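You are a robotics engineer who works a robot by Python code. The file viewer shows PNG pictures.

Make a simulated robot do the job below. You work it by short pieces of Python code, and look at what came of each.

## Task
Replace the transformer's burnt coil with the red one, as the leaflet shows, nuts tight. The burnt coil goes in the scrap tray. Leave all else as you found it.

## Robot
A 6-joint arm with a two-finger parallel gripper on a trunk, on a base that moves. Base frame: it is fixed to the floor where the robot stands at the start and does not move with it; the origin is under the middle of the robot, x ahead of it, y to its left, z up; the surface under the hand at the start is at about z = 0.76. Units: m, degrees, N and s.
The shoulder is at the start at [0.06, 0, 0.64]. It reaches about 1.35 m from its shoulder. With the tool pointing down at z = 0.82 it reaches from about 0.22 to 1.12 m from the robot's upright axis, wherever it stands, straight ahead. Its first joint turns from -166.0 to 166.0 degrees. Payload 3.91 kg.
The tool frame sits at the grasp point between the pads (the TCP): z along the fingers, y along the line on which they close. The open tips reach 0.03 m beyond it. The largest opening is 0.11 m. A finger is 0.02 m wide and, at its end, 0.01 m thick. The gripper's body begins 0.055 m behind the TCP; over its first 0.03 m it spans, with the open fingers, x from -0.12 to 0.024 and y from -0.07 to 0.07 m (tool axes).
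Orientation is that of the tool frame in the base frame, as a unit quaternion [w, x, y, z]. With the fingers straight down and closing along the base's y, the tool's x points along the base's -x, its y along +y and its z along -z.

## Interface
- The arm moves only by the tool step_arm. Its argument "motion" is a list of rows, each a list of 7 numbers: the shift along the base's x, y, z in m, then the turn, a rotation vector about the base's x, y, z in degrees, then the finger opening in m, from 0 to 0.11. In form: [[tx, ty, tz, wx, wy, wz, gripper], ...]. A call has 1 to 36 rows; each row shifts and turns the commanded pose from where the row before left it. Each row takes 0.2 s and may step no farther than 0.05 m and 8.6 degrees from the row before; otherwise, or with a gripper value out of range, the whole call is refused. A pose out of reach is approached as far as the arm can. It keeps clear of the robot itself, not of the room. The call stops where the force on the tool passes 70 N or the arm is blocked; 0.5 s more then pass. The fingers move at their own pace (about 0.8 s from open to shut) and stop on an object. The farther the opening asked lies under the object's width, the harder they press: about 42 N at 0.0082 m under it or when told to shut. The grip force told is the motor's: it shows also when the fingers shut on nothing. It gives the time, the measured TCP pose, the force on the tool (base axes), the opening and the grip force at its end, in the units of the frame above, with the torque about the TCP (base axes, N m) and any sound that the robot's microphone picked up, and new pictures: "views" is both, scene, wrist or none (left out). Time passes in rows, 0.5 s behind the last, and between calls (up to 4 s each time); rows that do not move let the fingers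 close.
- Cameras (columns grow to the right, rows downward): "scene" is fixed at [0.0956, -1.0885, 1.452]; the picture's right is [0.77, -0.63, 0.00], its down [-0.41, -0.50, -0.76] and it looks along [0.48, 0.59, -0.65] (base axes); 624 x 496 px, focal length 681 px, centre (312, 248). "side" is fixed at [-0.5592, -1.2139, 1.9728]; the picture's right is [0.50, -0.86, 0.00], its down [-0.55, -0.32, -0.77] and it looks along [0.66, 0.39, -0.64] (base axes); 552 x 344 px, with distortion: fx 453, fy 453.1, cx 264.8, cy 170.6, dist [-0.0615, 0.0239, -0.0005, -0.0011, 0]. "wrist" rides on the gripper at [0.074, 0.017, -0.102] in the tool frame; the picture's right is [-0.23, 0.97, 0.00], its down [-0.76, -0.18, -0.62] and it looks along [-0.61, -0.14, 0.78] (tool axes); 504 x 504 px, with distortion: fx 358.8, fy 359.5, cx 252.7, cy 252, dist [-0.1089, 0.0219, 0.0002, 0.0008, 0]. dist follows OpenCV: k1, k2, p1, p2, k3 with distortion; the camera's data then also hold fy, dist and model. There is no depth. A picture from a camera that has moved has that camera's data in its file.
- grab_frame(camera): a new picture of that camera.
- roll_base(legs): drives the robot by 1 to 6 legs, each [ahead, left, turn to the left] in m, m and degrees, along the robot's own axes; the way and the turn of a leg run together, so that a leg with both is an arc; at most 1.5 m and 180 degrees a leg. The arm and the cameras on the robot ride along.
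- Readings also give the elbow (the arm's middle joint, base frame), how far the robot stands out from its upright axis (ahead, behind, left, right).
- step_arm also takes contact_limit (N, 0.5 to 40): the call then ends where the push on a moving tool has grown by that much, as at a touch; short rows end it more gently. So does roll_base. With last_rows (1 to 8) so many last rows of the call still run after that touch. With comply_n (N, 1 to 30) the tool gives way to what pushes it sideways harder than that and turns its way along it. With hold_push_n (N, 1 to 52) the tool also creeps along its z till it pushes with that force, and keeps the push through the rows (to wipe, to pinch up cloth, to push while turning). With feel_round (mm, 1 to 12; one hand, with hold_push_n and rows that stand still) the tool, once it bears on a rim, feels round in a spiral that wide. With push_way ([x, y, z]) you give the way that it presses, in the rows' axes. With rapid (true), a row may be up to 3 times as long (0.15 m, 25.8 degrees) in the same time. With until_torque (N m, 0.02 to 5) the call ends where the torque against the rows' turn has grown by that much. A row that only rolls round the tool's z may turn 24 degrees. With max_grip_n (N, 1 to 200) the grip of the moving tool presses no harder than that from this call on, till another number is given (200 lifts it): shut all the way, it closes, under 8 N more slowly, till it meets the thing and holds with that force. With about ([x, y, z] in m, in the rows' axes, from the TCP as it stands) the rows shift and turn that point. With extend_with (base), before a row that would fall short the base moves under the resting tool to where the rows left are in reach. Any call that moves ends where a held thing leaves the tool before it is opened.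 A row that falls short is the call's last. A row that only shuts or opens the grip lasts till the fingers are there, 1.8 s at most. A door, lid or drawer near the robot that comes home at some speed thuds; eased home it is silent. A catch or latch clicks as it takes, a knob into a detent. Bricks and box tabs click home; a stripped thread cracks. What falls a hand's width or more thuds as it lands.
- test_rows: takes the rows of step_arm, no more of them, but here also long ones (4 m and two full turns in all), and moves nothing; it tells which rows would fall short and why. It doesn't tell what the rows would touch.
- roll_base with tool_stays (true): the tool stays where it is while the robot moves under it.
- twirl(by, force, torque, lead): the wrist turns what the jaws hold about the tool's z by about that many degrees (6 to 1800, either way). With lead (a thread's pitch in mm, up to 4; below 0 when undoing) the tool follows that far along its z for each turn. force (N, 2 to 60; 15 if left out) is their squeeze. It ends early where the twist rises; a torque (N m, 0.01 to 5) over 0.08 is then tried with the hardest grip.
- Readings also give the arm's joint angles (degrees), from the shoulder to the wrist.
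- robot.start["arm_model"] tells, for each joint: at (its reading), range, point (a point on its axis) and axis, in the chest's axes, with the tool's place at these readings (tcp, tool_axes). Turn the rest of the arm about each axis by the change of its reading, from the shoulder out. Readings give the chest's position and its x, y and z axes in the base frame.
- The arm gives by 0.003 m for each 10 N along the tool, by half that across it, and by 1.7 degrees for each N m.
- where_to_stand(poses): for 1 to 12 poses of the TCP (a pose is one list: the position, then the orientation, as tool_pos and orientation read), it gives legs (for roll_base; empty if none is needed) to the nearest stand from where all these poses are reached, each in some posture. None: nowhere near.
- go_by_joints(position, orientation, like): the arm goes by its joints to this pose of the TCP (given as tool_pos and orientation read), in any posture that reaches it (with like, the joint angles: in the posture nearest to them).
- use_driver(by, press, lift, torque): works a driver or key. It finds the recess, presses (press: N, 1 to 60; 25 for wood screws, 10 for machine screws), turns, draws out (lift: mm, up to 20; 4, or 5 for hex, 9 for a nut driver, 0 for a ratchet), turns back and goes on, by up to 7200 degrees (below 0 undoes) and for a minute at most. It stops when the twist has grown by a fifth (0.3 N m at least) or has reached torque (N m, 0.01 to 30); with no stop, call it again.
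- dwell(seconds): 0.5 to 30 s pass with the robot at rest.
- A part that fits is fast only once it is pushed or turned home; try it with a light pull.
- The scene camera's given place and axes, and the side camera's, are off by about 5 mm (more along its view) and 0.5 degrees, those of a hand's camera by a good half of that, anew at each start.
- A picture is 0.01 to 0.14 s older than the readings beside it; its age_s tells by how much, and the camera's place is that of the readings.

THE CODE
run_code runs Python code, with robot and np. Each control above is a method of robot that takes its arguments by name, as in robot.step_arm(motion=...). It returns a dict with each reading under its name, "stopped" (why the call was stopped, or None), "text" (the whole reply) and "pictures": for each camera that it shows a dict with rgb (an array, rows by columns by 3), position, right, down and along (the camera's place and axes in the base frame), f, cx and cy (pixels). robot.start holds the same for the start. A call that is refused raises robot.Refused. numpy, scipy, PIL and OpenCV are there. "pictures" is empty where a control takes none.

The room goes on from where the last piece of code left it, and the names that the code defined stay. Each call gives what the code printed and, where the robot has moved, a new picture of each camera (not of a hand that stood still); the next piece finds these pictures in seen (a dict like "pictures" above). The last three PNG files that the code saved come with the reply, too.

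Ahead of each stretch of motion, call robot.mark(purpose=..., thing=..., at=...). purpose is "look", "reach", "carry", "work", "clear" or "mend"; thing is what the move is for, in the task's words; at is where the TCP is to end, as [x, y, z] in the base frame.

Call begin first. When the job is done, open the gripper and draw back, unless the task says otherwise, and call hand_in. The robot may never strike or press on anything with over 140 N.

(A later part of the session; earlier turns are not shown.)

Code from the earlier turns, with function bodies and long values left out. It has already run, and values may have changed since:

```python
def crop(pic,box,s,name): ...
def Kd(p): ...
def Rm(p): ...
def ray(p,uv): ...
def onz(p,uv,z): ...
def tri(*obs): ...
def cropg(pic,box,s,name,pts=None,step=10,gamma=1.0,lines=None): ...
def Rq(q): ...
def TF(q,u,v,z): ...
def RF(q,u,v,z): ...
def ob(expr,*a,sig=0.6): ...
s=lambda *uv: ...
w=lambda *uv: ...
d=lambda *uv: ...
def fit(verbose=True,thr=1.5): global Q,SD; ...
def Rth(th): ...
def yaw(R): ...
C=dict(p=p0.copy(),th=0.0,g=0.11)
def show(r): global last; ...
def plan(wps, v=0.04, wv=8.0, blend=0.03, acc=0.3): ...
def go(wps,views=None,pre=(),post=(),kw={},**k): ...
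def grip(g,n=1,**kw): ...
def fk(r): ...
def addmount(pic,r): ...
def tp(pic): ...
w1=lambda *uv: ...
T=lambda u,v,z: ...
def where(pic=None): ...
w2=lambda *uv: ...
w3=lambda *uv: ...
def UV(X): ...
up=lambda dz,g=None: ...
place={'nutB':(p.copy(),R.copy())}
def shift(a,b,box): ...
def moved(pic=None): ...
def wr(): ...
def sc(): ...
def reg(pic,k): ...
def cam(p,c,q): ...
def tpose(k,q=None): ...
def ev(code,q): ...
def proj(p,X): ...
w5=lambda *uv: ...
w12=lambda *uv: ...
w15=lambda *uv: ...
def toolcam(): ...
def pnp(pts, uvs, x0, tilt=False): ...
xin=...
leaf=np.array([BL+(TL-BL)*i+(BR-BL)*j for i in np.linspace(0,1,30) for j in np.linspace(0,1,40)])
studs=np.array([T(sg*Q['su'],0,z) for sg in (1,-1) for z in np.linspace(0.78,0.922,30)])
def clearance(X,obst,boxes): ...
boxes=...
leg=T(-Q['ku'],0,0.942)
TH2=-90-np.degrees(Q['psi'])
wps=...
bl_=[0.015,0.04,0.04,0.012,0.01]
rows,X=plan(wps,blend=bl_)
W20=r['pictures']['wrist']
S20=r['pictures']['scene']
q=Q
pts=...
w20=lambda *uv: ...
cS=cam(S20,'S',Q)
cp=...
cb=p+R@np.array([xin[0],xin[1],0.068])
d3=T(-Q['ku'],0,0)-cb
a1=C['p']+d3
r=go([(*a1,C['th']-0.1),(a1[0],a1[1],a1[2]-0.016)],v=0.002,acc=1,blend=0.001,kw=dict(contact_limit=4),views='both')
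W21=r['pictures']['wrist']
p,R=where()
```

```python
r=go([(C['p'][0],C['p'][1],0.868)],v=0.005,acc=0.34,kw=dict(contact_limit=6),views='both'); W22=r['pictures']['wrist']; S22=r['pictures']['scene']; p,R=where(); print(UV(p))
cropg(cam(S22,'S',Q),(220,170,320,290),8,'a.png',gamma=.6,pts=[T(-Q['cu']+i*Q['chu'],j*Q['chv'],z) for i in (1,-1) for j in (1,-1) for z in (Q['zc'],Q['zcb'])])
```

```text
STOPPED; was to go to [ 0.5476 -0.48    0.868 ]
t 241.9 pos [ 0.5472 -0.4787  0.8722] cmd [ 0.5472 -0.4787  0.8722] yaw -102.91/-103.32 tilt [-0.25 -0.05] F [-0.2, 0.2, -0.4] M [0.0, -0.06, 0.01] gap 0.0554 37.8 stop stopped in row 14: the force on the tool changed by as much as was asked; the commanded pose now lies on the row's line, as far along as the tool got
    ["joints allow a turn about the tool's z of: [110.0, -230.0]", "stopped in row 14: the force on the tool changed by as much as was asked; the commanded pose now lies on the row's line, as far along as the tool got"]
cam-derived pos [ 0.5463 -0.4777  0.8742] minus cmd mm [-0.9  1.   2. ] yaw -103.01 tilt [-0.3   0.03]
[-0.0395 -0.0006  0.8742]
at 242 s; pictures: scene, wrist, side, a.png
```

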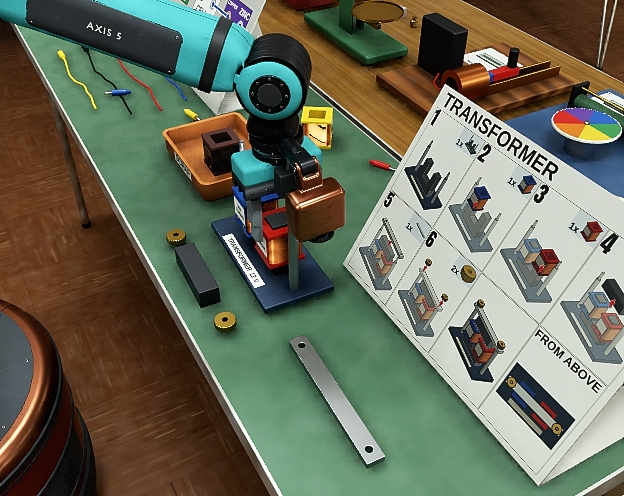

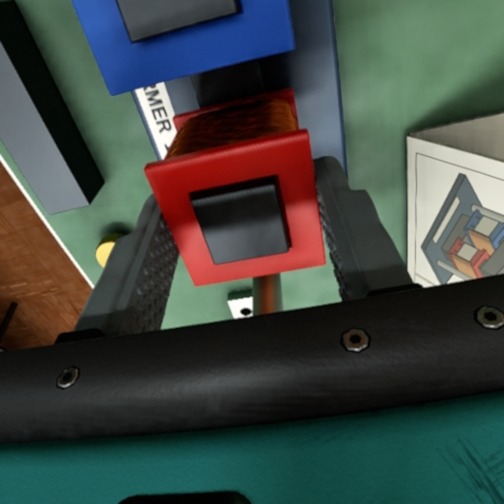

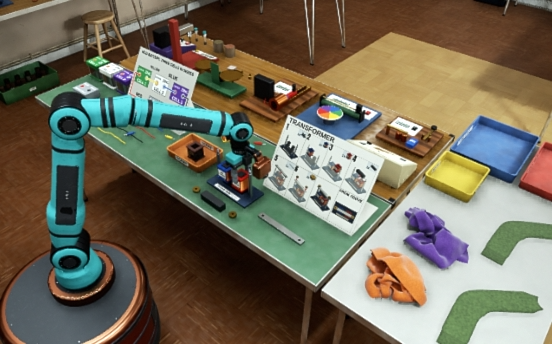

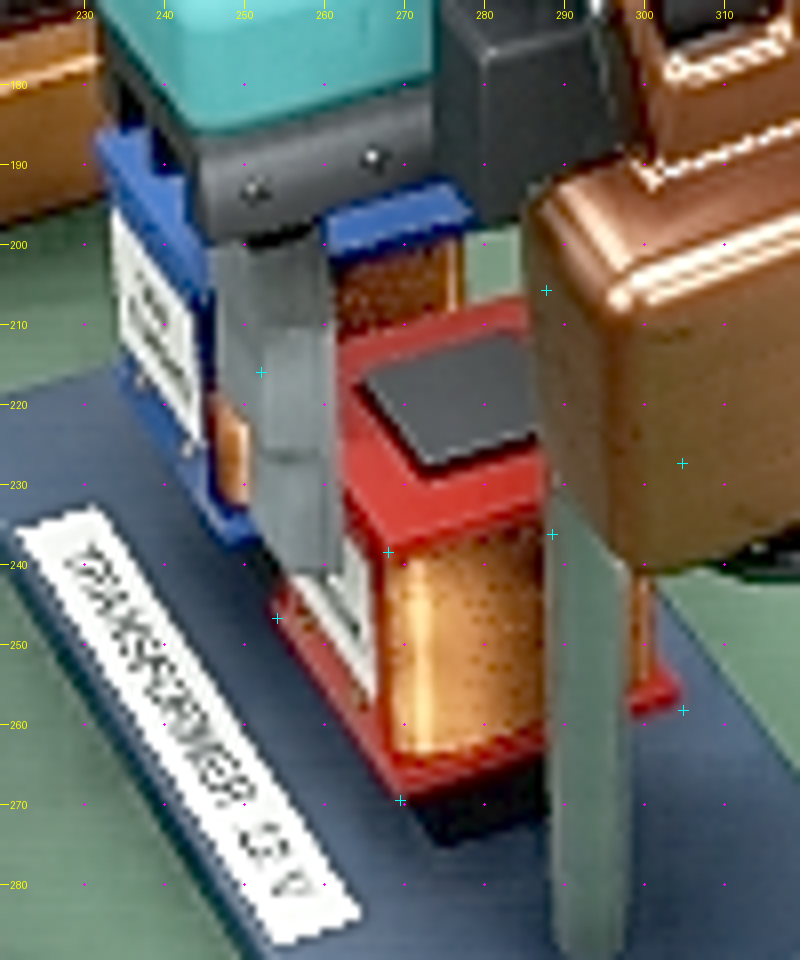

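```python
C['p']=np.array([0.5476-0.0008,-0.48+0.0016,0.8735])
robot.mark(purpose='clear',thing='red coil',at=[float(C['p'][0]),float(C['p'][1]),0.92])
r=grip(0.072)
py=place['yoke'][0]
robot.mark(purpose='reach',thing='yoke',at=[float(py[0]),float(py[1]),0.795])
r=go([(C['p'][0],C['p'][1],0.90),(C['p'][0],C['p'][1],0.925),(py[0],py[1],0.925,TH2,0.05),(py[0],py[1],0.835,None,0.046)],blend=[0.002,0.012,0.03],views='both')
W23=r['pictures']['wrist']; S23=r['pictures']['scene']; p,R=where(); print(UV(p))
tc=toolcam(); tc['rgb']=W23['rgb']
yp=np.array([(i*Q['yl'],j*Q['yw'],0) for i in (1,-1) for j in (1,-1)])
cropg(tc,(140,10,340,300),4,'b.png',pts=yp+[0,0,p[2]-0.791],gamma=.7)
print(proj(tc,yp+[0,0,p[2]-0.791]))
cropg(cam(S23,'S',Q),(220,170,320,290),8,'a.png',gamma=.6,pts=[T(-Q['cu']+i*Q['chu'],j*Q['chv'],z) for i in (1,-1) for j in (1,-1) for z in (Q['zc'],Q['zcb'])])
```

```text
t 242.4 pos [ 0.5473 -0.479   0.8718] cmd [ 0.5468 -0.4784  0.8735] yaw -102.91/-103.32 tilt [-0.23  0.11] F [0.5, 0.1, 0.4] M [0.02, -0.01, 0.0] gap 0.0723 0.1 stop None
    ['mean force: [-0.28, -0.26, -0.41]', "joints allow a turn about the tool's z of: [110.0, -230.0]"]
t 244.8 pos [ 0.4435 -0.4128  0.835 ] cmd [ 0.4442 -0.4131  0.835 ] yaw -103.07/-103.22 tilt [-0.23  0.11] F [0.1, 1.0, -0.1] M [0.0, 0.0, -0.02] gap 0.0464 0.1 stop None
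    ["joints allow a turn about the tool's z of: [110.0, -220.0]"]
cam-derived pos [ 0.4426 -0.4125  0.8356] minus cmd mm [-1.6  0.6  0.6] yaw -103.16 tilt [-0.15  0.03]
[ 0.0002 -0.1165  0.8356]
[[247.9604  35.7608]
 [169.4564  56.7837]
 [295.9539 265.0784]
 [241.5627 274.5872]]
at 245 s; pictures: scene, wrist, side, b.png, a.png
```

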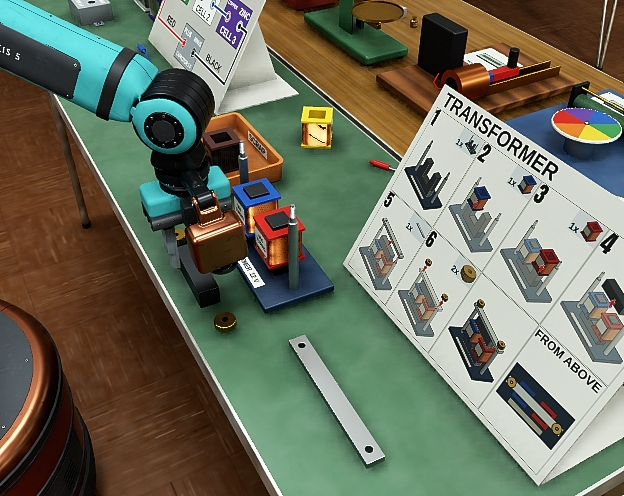

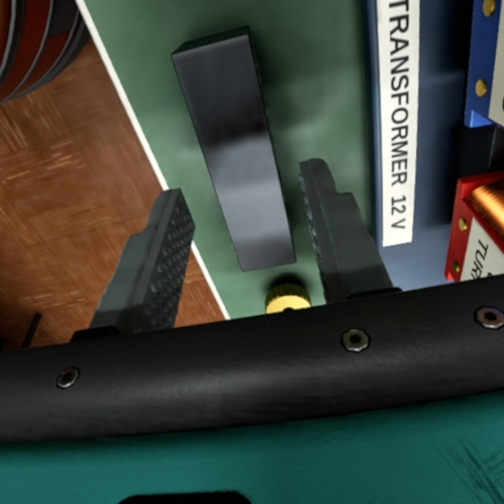

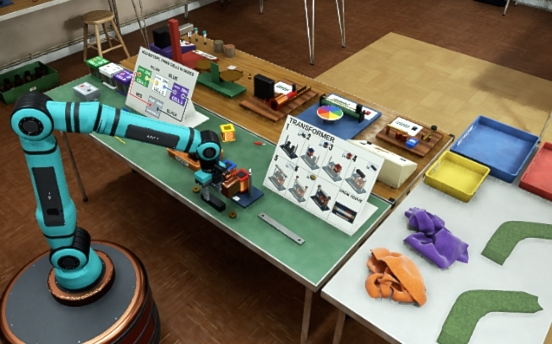

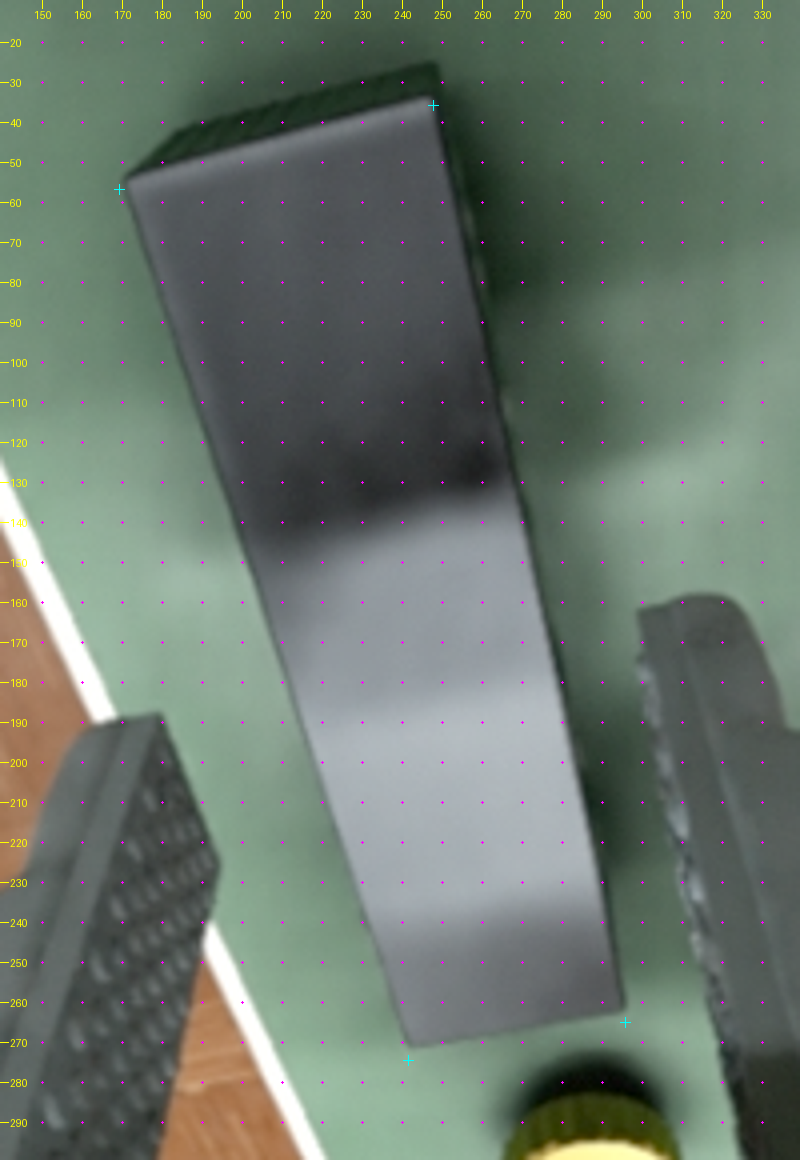

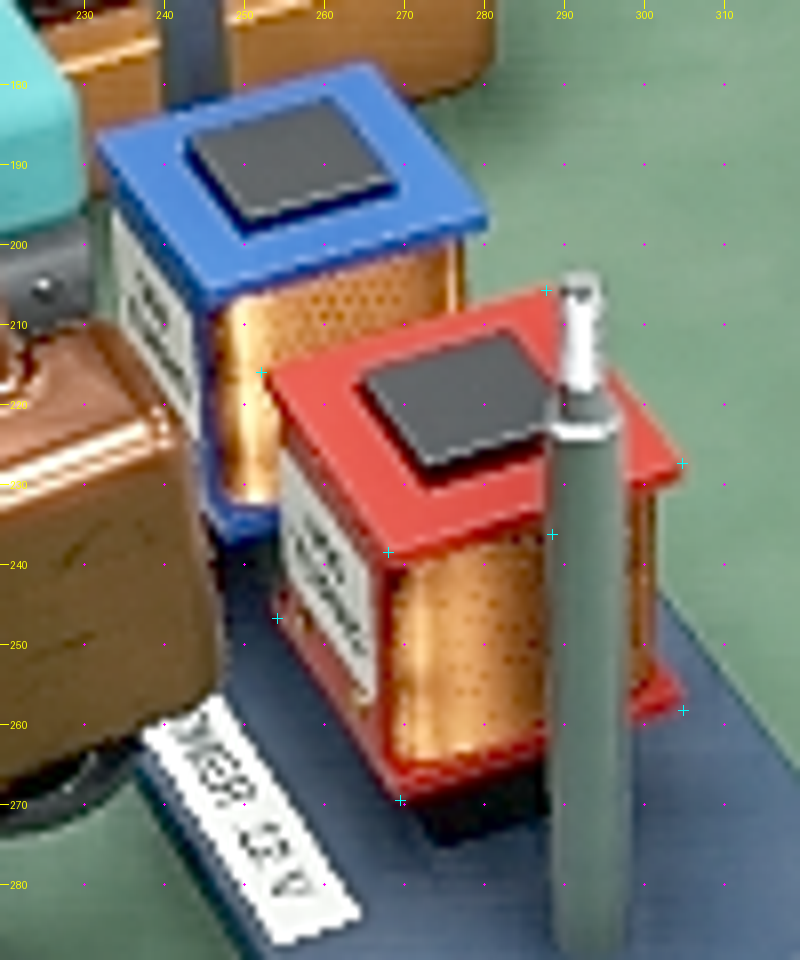

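```python
x=pnp(yp,[(247.7,33.3),(170,54.3),(296,262),(241.7,271.7)],[0,0,0.045,0])
d3=R@(x[:3]-[0,0,0.004]); print(d3)
r=go([(*(C['p']+d3),None,0.04)],v=0.02)
r=grip(0.016,views='wrist'); W24=r['pictures']['wrist']; p,R=where()
assert 0.027<r['finger_gap']<0.031
gy=T(0,0,0.906)
robot.mark(purpose='carry',thing='yoke',at=[float(gy[0]),float(gy[1]),0.899])
r=go([(C['p'][0],C['p'][1],0.925),(gy[0]+0.0005,gy[1]-0.0003,0.925),(gy[0]+0.0005,gy[1]-0.0003,0.906)],blend=[0.028,0.009],v=0.035,views='both')
W25=r['pictures']['wrist']; S25=r['pictures']['scene']; p,R=where(); print(UV(p))
q=Q
pts=[T(q['cu']+c_*q['chu'],a_*q['chv'],q['zc']) for a_ in(1,-1) for c_ in (1,-1)]+[T(q['ku']+q['kw_'],a_*q['kw_'],q['zy0']) for a_ in(1,-1)]+[T(b*q['ll'],q[l],q['zb']) for b in (1,-1) for l in ('lv0','lv1')]+[p+R@(y_+[0,0,z]) for y_ in yp for z in (0.004,0.034)]
cropg(cam(W25,'W',Q),(110,0,340,200),5,'b.png',pts=pts,gamma=.6)
cropg(cam(S25,'S',Q),(220,150,320,270),8,'a.png',gamma=.5)
```

```text
pnp [ 0.0006  0.0001  0.0462 -0.0934] rms 0.06
[ 0.0002  0.0006 -0.0422]
t 246.2 pos [ 0.4423 -0.4129  0.7933] cmd [ 0.4444 -0.4125  0.7928] yaw -103.24/-103.22 tilt [-0.23  0.11] F [0.2, 0.0, 0.4] M [0.02, 0.01, 0.0] gap 0.0404 0.1 stop None
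    ["joints allow a turn about the tool's z of: [110.0, -220.0]"]
t 246.8 pos [ 0.4427 -0.413   0.7932] cmd [ 0.4444 -0.4125  0.7928] yaw -103.24/-103.22 tilt [-0.14  0.18] F [1.4, 0.6, 0.8] M [-0.07, -0.04, -0.02] gap 0.0299 42.2 stop None
    ['mean force: [0.36, 0.29, 0.4]', "joints allow a turn about the tool's z of: [110.0, -220.0]"]
cam-derived pos [ 0.444  -0.4137  0.7931] minus cmd mm [-0.4 -1.1  0.3] yaw -103.11 tilt [-0.32  0.24]
t 249.3 pos [ 0.554  -0.4412  0.9065] cmd [ 0.5564 -0.4397  0.906 ] yaw -103.24/-103.22 tilt [-0.09 -0.07] F [-0.3, -0.1, -7.4] M [0.0, 0.02, 0.0] gap 0.03 41.3 stop None
    ["joints allow a turn about the tool's z of: [110.0, -230.0]"]
cam-derived pos [ 0.5543 -0.4395  0.9066] minus cmd mm [-2.1  0.2  0.6] yaw -103.09 tilt [-0.18  0.02]
[-0.0004 -0.0016  0.9066]
at 249 s; pictures: scene, wrist, side, b.png, a.png
```

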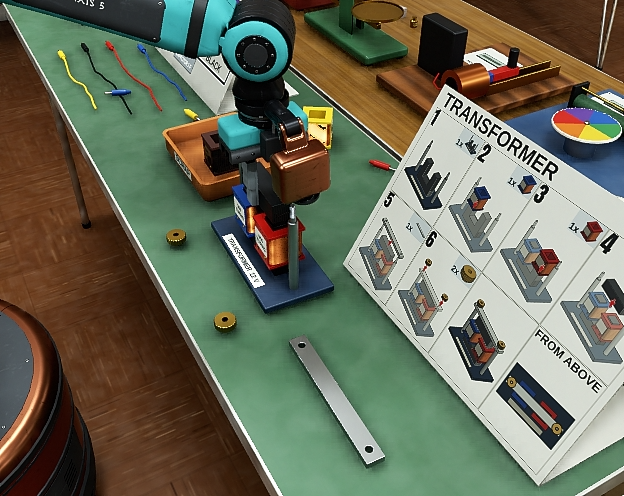

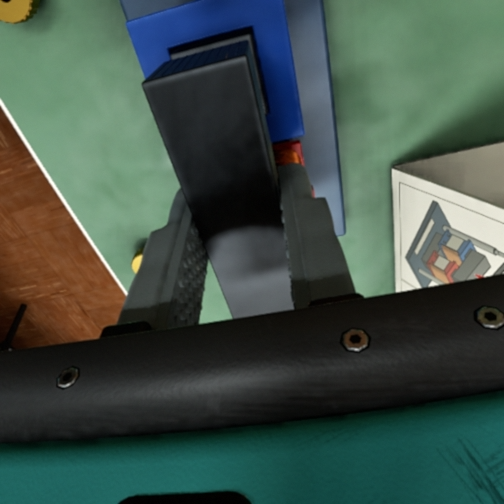

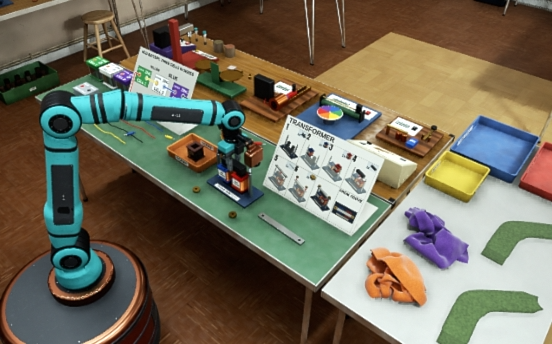

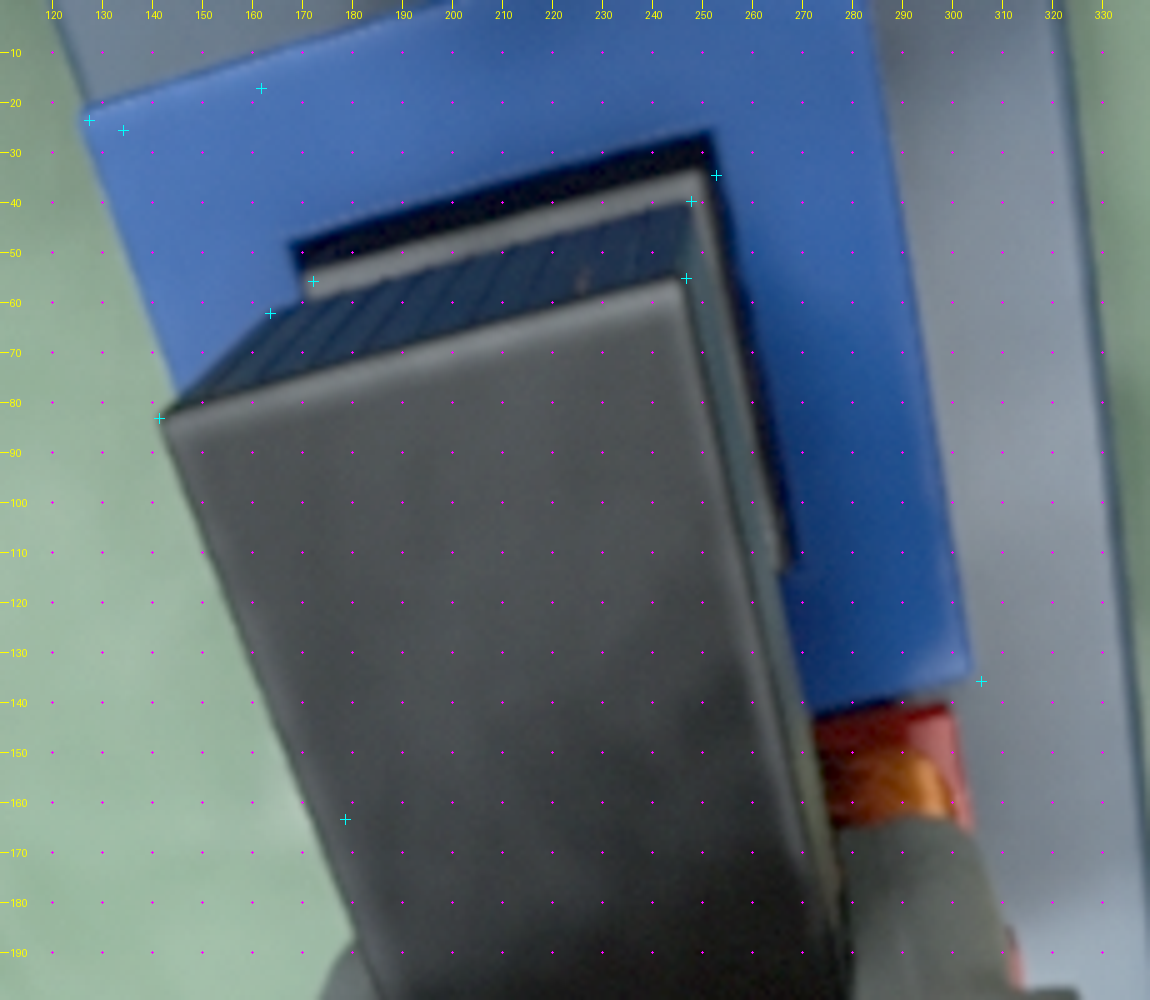

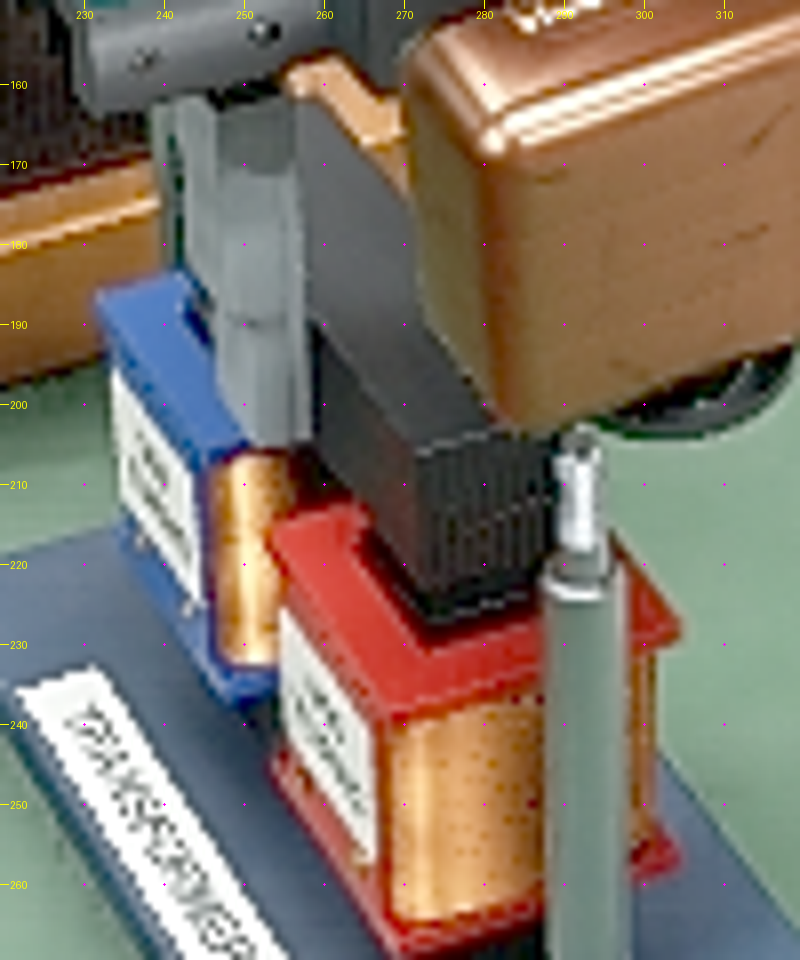

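```python
d3=T(0.001,0.0007,0)-T(0,0,0)
a1=C['p']+d3+[0,0,-0.002]
r=go([(*a1,),(a1[0],a1[1],0.891)],v=0.002,acc=1,blend=0.001,kw=dict(contact_limit=8),views='wrist'); p,R=where(); print(UV(p))
assert r['stopped'] and p[2]<0.902
C['p']=np.array([a1[0],a1[1],p[2]])
robot.mark(purpose='clear',thing='yoke',at=[float(a1[0]),float(a1[1]),0.95])
r=grip(0.044,views='both'); W26=r['pictures']['wrist']; S26=r['pictures']['scene']
cropg(cam(W26,'W',Q),(110,0,340,200),5,'b.png',gamma=.6)
cropg(cam(S26,'S',Q),(220,150,320,270),8,'a.png',gamma=.5,pts=[T(i*Q['yl'],j*Q['yw'],z) for i in (1,-1) for j in (1,-1) for z in (Q['zy'],Q['zy0'])])
```

```text
STOPPED; was to go to [ 0.5574 -0.4389  0.891 ]
t 251.3 pos [ 0.5569 -0.4391  0.8995] cmd [ 0.5569 -0.4391  0.8995] yaw -103.24/-103.22 tilt [-0.09 -0.07] F [0.1, -0.8, -7.9] M [0.01, -0.02, -0.03] gap 0.03 42.2 stop stopped in row 7: the force on the tool changed by as much as was asked; the commanded pose now lies on the row's line, as far along as the tool got
    ["joints allow a turn about the tool's z of: [110.0, -230.0]", "stopped in row 7: the force on the tool changed by as much as was asked; the commanded pose now lies on the row's line, as far along as the tool got"]
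cam-derived pos [ 0.5564 -0.4385  0.8999] minus cmd mm [-0.5  0.6  0.4] yaw -103.16 tilt [-0.13  0.14]
[0.001  0.0003 0.8999]
t 251.8 pos [ 0.557  -0.4394  0.8994] cmd [ 0.5574 -0.4389  0.8999] yaw -103.24/-103.22 tilt [-0.09 -0.07] F [0.1, 0.0, -0.3] M [-0.02, 0.04, 0.03] gap 0.0435 0.0 stop None
    ['mean force: [-0.01, -0.24, -2.53]', "joints allow a turn about the tool's z of: [110.0, -230.0]"]
at 252 s; pictures: scene, wrist, side, b.png, a.png
```

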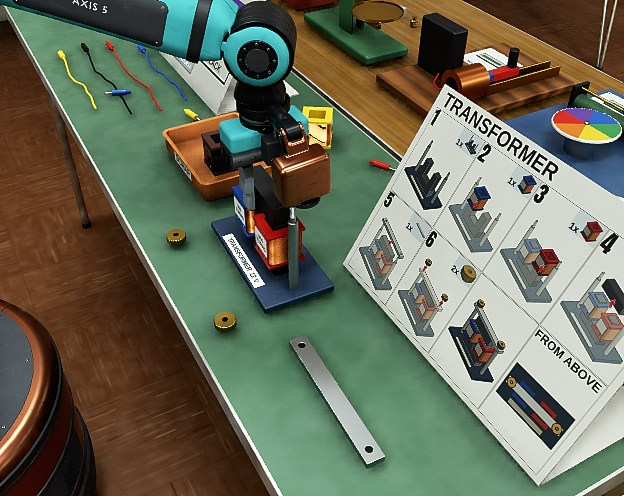

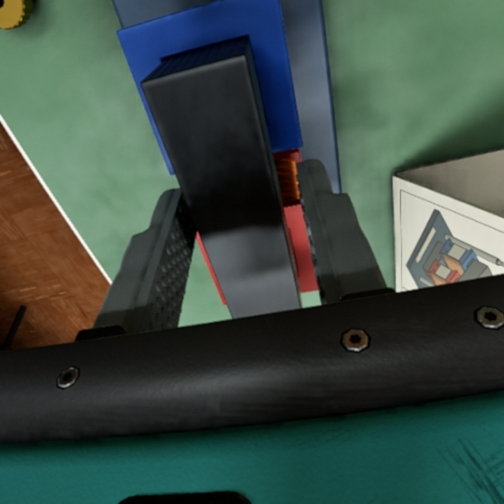

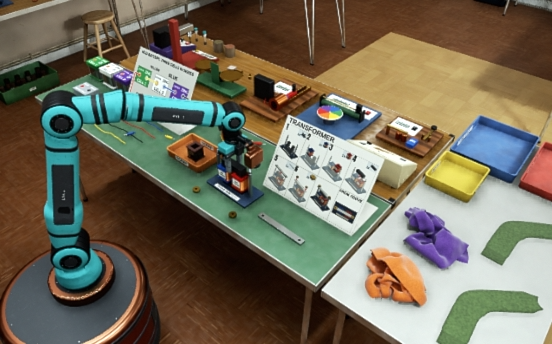

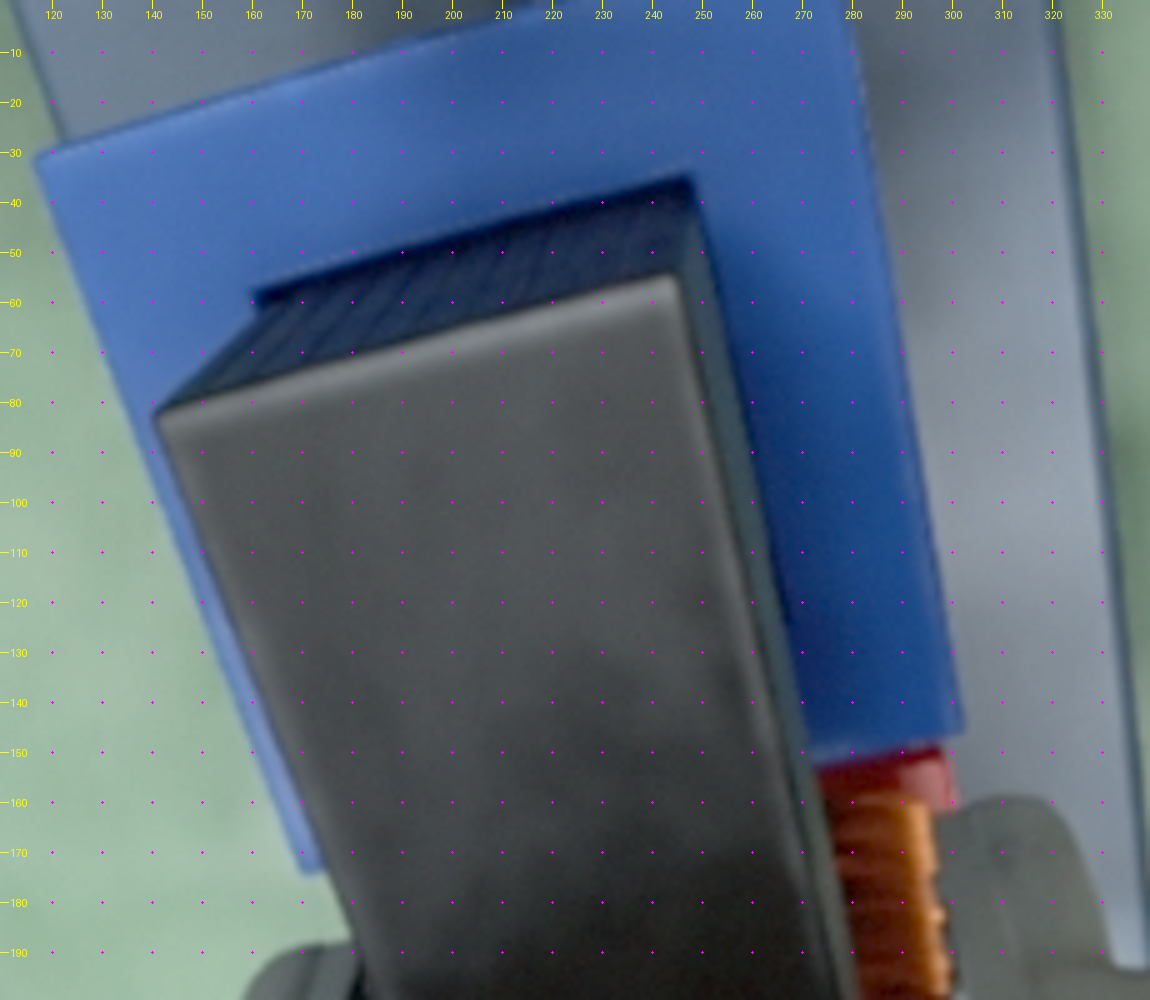

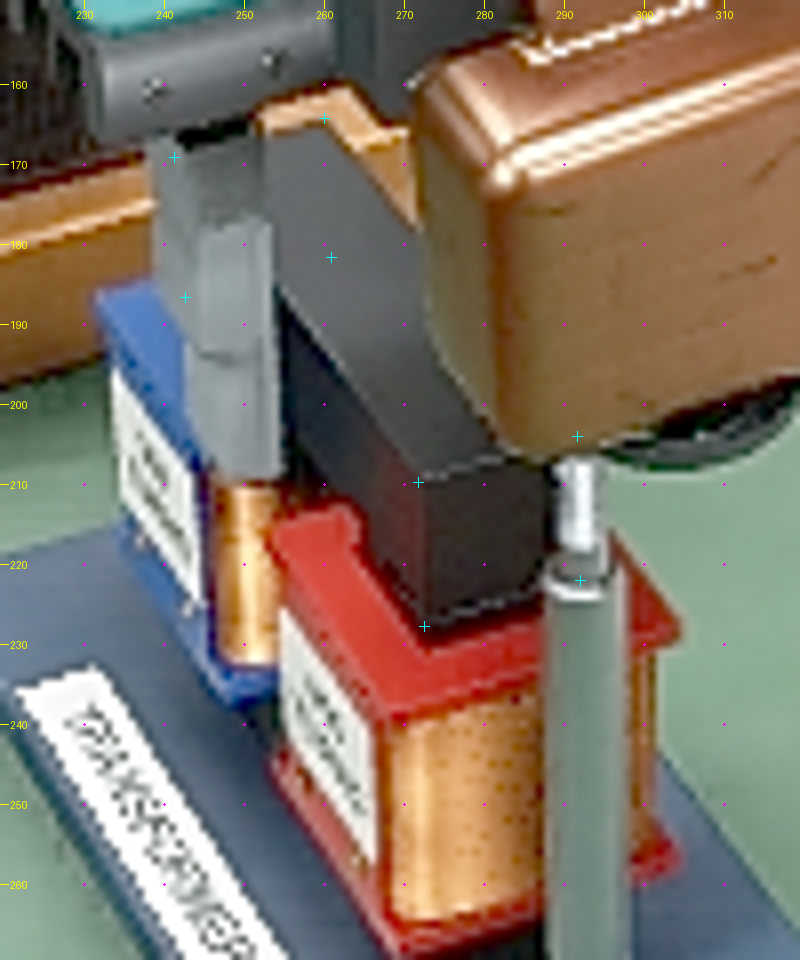

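```python
ub=UV(place['bar'][0]); print(ub)
gb=T(ub[0]-0.001+0.026,ub[1],0.82)
robot.mark(purpose='reach',thing='clamp bar',at=[float(gb[0]),float(gb[1]),0.793])
wps=[(C['p'][0],C['p'][1],0.975),(*T(-0.16,-0.02,0.975),None,0.04),(gb[0],gb[1],0.90),(*gb,)]
rows,X=plan(wps,blend=[0.03,0.04,0.035],v=0.045)
fb=[boxes[0],boxes[1],((-0.011,-0.04,-0.055),(0.011,0.04,0.03))]
print(clearance(X,leaf,fb),clearance(X,studs,fb))
r=go(wps,blend=[0.03,0.04,0.035],v=0.045,views='both'); W27=r['pictures']['wrist']; S27=r['pictures']['scene']; p,R=where(); print(UV(p))
tc=toolcam(); tc['rgb']=W27['rgb']; zt_=p[2]-0.771
cropg(tc,(130,0,330,320),4,'b.png',pts=[(0.0616,0,zt_),(0,0,zt_)]+[(x_,y_,zt_) for x_ in (-0.06,-0.03,0,0.03,0.06) for y_ in (-0.0118,0.0118)],gamma=1)
cropg(cam(S27,'S',Q),(220,130,320,270),7,'a.png',gamma=.5,pts=[T(i*Q['yl'],j*Q['yw'],z) for i in (1,-1) for j in (1,-1) for z in (Q['zy'],Q['zy0'])]); moved(S27) if False else None
```

```text
[-0.2732 -0.0349  0.7922]
[np.float64(0.1157), np.float64(0.1509), np.float64(0.1028)] [np.float64(0.0329), np.float64(0.0579), np.float64(0.023)]
t 254.7 pos [ 0.464  -0.6744  0.8184] cmd [ 0.465 -0.673  0.82 ] yaw -103.07/-103.22 tilt [-0.23  0.11] F [0.4, 0.8, -0.6] M [0.03, -0.01, 0.03] gap 0.0408 0.0 stop None
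    ["joints allow a turn about the tool's z of: [120.0, -210.0]"]
cam-derived pos [ 0.4645 -0.6734  0.8188] minus cmd mm [-0.5 -0.4 -1.2] yaw -103.20 tilt [-0.23  0.16]
[-0.2487 -0.0354  0.8188]
at 255 s; pictures: scene, wrist, side, b.png, a.png
```

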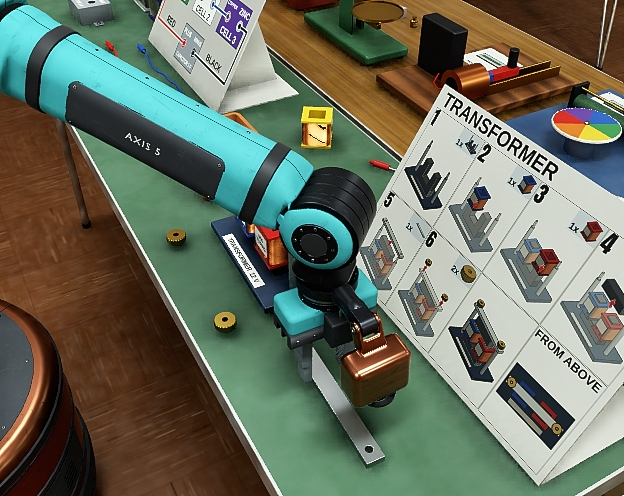

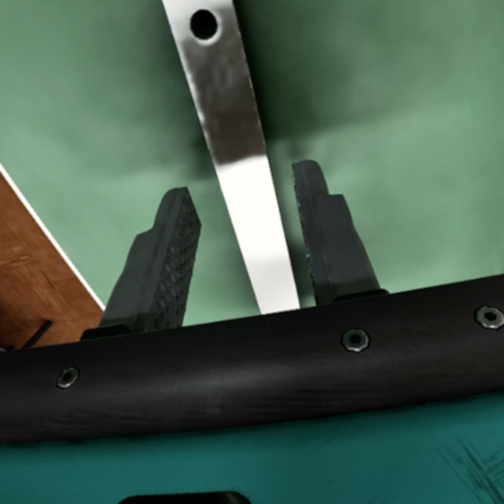

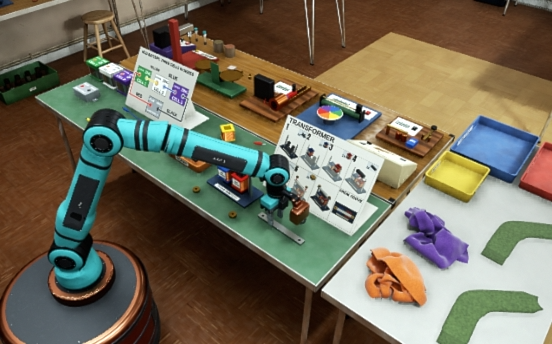

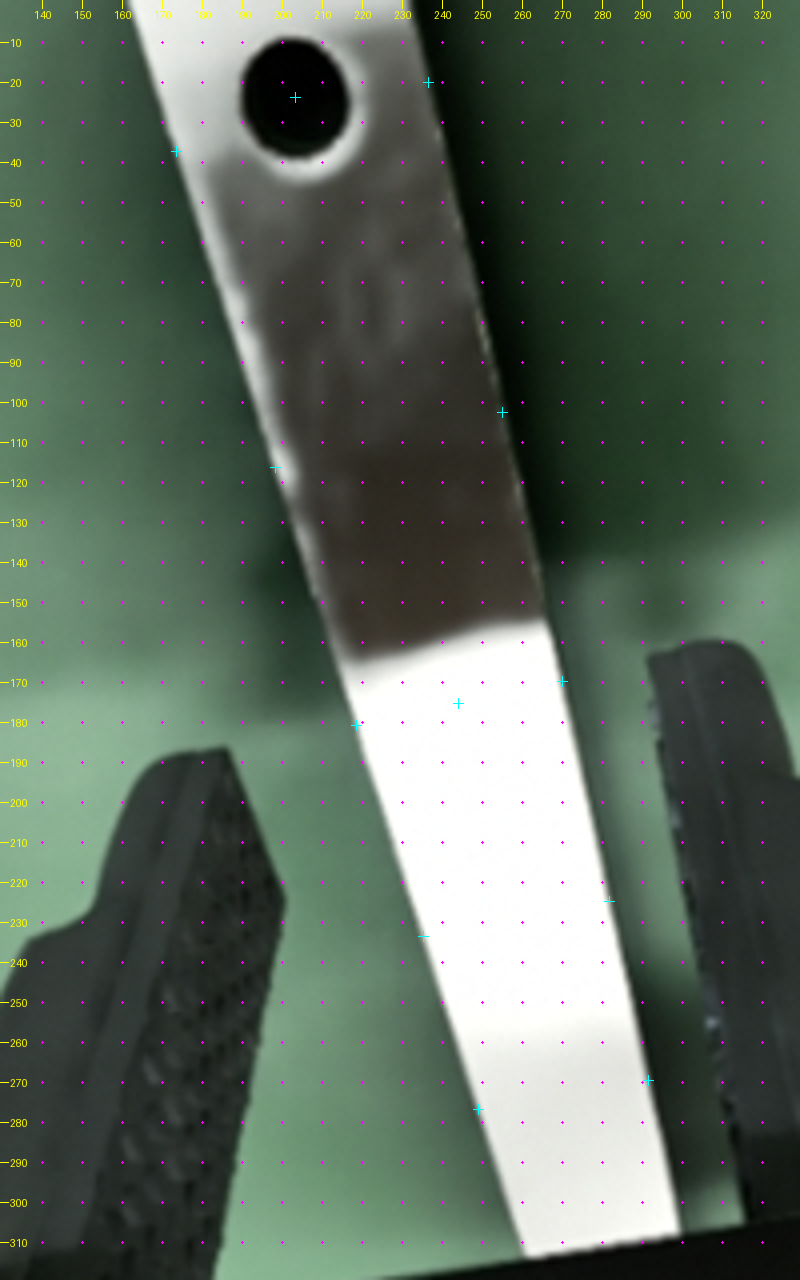

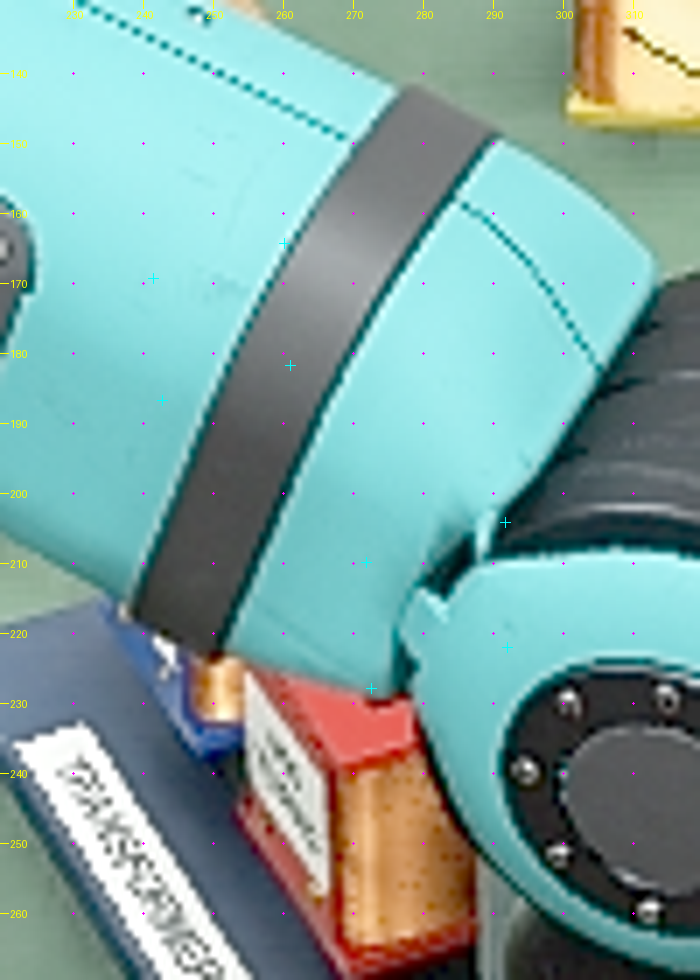

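```python
r=go([(*(C['p']+[0,0.0005,-0.0262]),None,0.034)],v=0.015)
r=grip(0.013,views='wrist'); W28=r['pictures']['wrist']; p,R=where()
assert 0.021<r['finger_gap']<0.025
tb=T(Q['su']-0.0612,0,0.959)+[0.0006,0,0]
robot.mark(purpose='carry',thing='clamp bar',at=[float(tb[0]),float(tb[1]),0.927])
r=go([(C['p'][0],C['p'][1],0.985),(tb[0],tb[1],0.985),(*tb,)],blend=[0.05,0.013],v=0.04,acc=0.25,views='both')
W29=r['pictures']['wrist']; S29=r['pictures']['scene']; p,R=where(); print(UV(p))
q=Q
pts=[T(b*q['su'],0,q['zs']) for b in (1,-1)]+[T(b*q['cu']+c_*q['chu'],a_*q['chv'],q['zc']) for a_ in(1,-1) for c_ in (1,-1) for b in (1,-1)]+[T(b*q['ll'],q[l],q['zb']) for b in (1,-1) for l in ('lv0','lv1')]+[T(b*q['bl'],a_*q['bw'],q['zb']) for a_ in(1,-1) for b in (1,-1)]
hp=[p+R@np.array([x_,0,0.0215]) for x_ in (0.0612,0.0612-2*q['su'])]
cropg(cam(W29,'W',Q),(120,0,340,220),5,'b.png',pts=pts+hp,gamma=.7)
cropg(cam(S29,'S',Q),(225,115,315,235),8,'a.png',gamma=.6,pts=hp+pts[:2])
```

```text
t 255.8 pos [ 0.4641 -0.673   0.7925] cmd [ 0.465  -0.6725  0.7938] yaw -103.07/-103.22 tilt [-0.14  0.18] F [0.3, 0.0, -1.6] M [-0.01, 0.05, 0.0] gap 0.0337 0.1 stop None
    ["joints allow a turn about the tool's z of: [120.0, -210.0]"]
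t 256.4 pos [ 0.4641 -0.6731  0.7924] cmd [ 0.465  -0.6725  0.7938] yaw -103.07/-103.22 tilt [0. 0.] F [0.7, -0.4, 0.6] M [-0.01, 0.02, 0.01] gap 0.0232 42.0 stop None
    ['mean force: [0.11, -0.05, -0.14]', "joints allow a turn about the tool's z of: [120.0, -210.0]"]
cam-derived pos [ 0.4643 -0.6743  0.7932] minus cmd mm [-0.7 -1.8 -0.6] yaw -103.13 tilt [-0.01 -0.07]
t 259.9 pos [ 0.562  -0.4157  0.957 ] cmd [ 0.5626 -0.4137  0.959 ] yaw -103.24/-103.22 tilt [0.02 0.16] F [-0.6, 0.1, -1.7] M [0.02, -0.02, 0.02] gap 0.0232 42.1 stop None
    ["joints allow a turn about the tool's z of: [100.0, -230.0]"]
cam-derived pos [ 0.5631 -0.4152  0.9576] minus cmd mm [ 0.5 -1.5 -1.4] yaw -103.16 tilt [-0.22  0.18]
[0.0251 0.0014 0.9576]
at 260 s; pictures: scene, wrist, side, b.png, a.png
```

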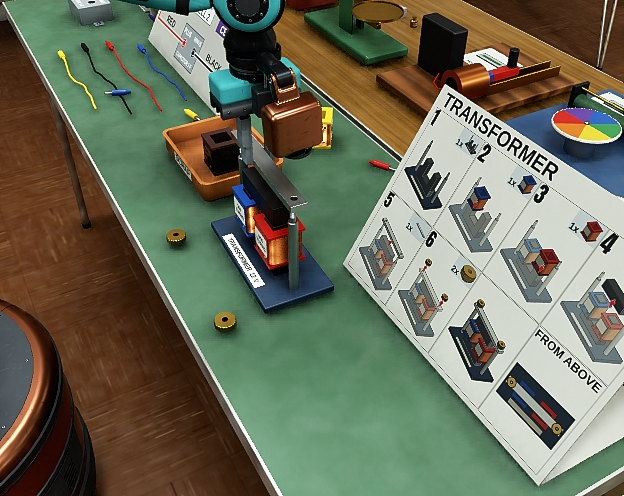

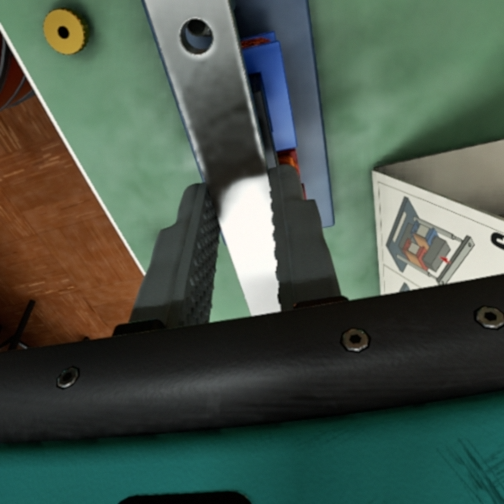

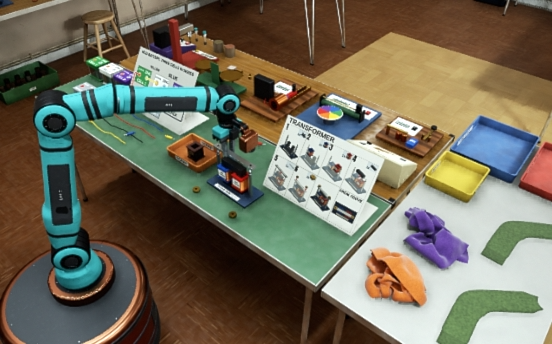

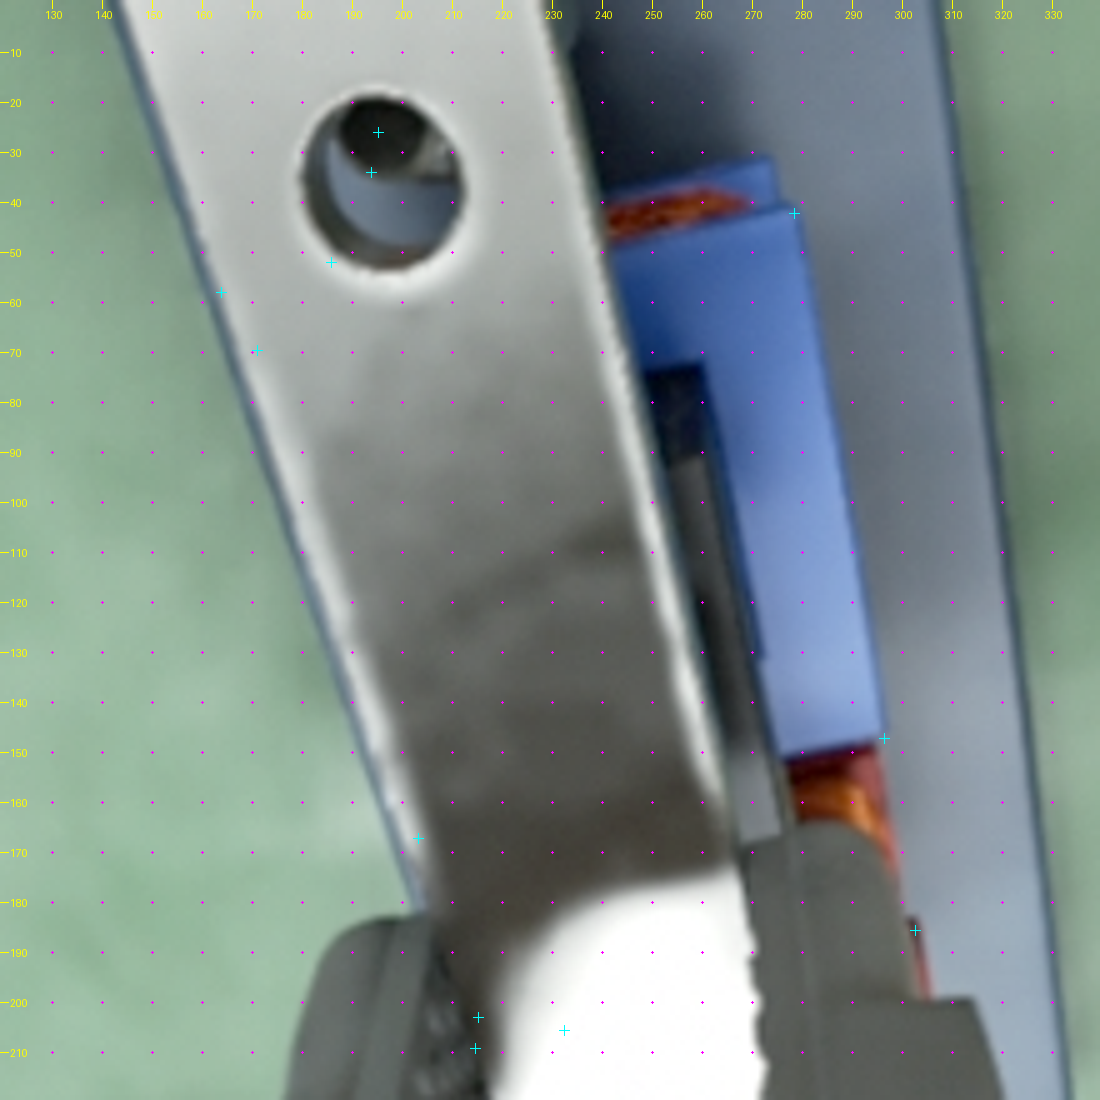

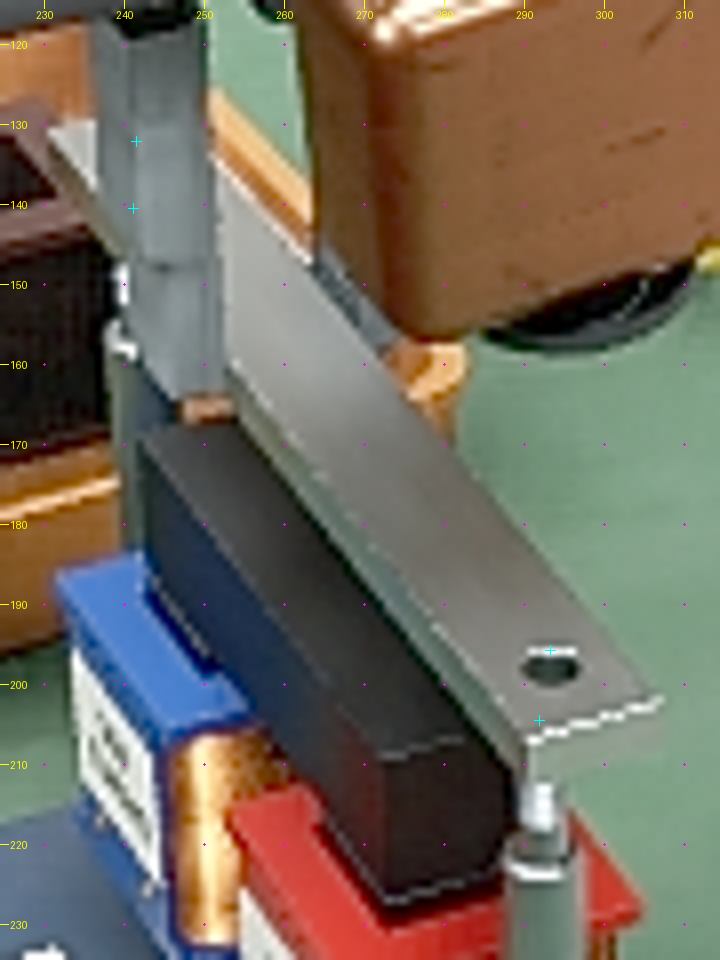

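```python
c=cam(W29,'W',Q); zt_=p[2]-0.0215
hB=onz(c,(196.5,36),zt_); hBb=onz(c,(200.3,32.5),zt_-0.01); sB=onz(c,(196.6,25.5),Q['zs'])
print(UV(hB),UV(hBb),UV(sB))
cS=cam(S29,'S',Q); sA=onz(cS,(292.2,204.4),Q['zs']); print('studA',UV(sA))
for z in (0.934,0.935,0.936): print(UV(onz(cS,(293.2,198),z)), UV(onz(cS,(290,207.3),z)),UV(onz(cS,(307.3,202.2),z)))
print('original bar end',UV(onz(cS,(289.3,223.7),Q['zbar'])),UV(onz(cS,(305.3,219),Q['zbar'])))
cropg(W28,(160,0,240,70),8,'a.png'); cropg(W29,(160,0,240,70),8,'b.png',gamma=.6)
cropg(cS,(280,188,312,226),22,'c.png',gamma=.7,step=5)
```

```text
[0.0857 0.0018 0.9361] [0.0856 0.0017 0.9261] [0.0876 0.0005 0.9217]
studA [-0.0874  0.0004  0.9217]
[-0.0907  0.0004  0.934 ] [-0.1069 -0.0116  0.934 ] [-0.1067  0.0126  0.934 ]
[-0.092  -0.0001  0.935 ] [-0.1081 -0.0121  0.935 ] [-0.1079  0.012   0.935 ]
[-0.0932 -0.0007  0.936 ] [-0.1093 -0.0127  0.936 ] [-0.1092  0.0114  0.936 ]
original bar end [-0.1034 -0.0115  0.9055] [-0.1035  0.0113  0.9055]
at 260 s; pictures: a.png, b.png, c.png
```

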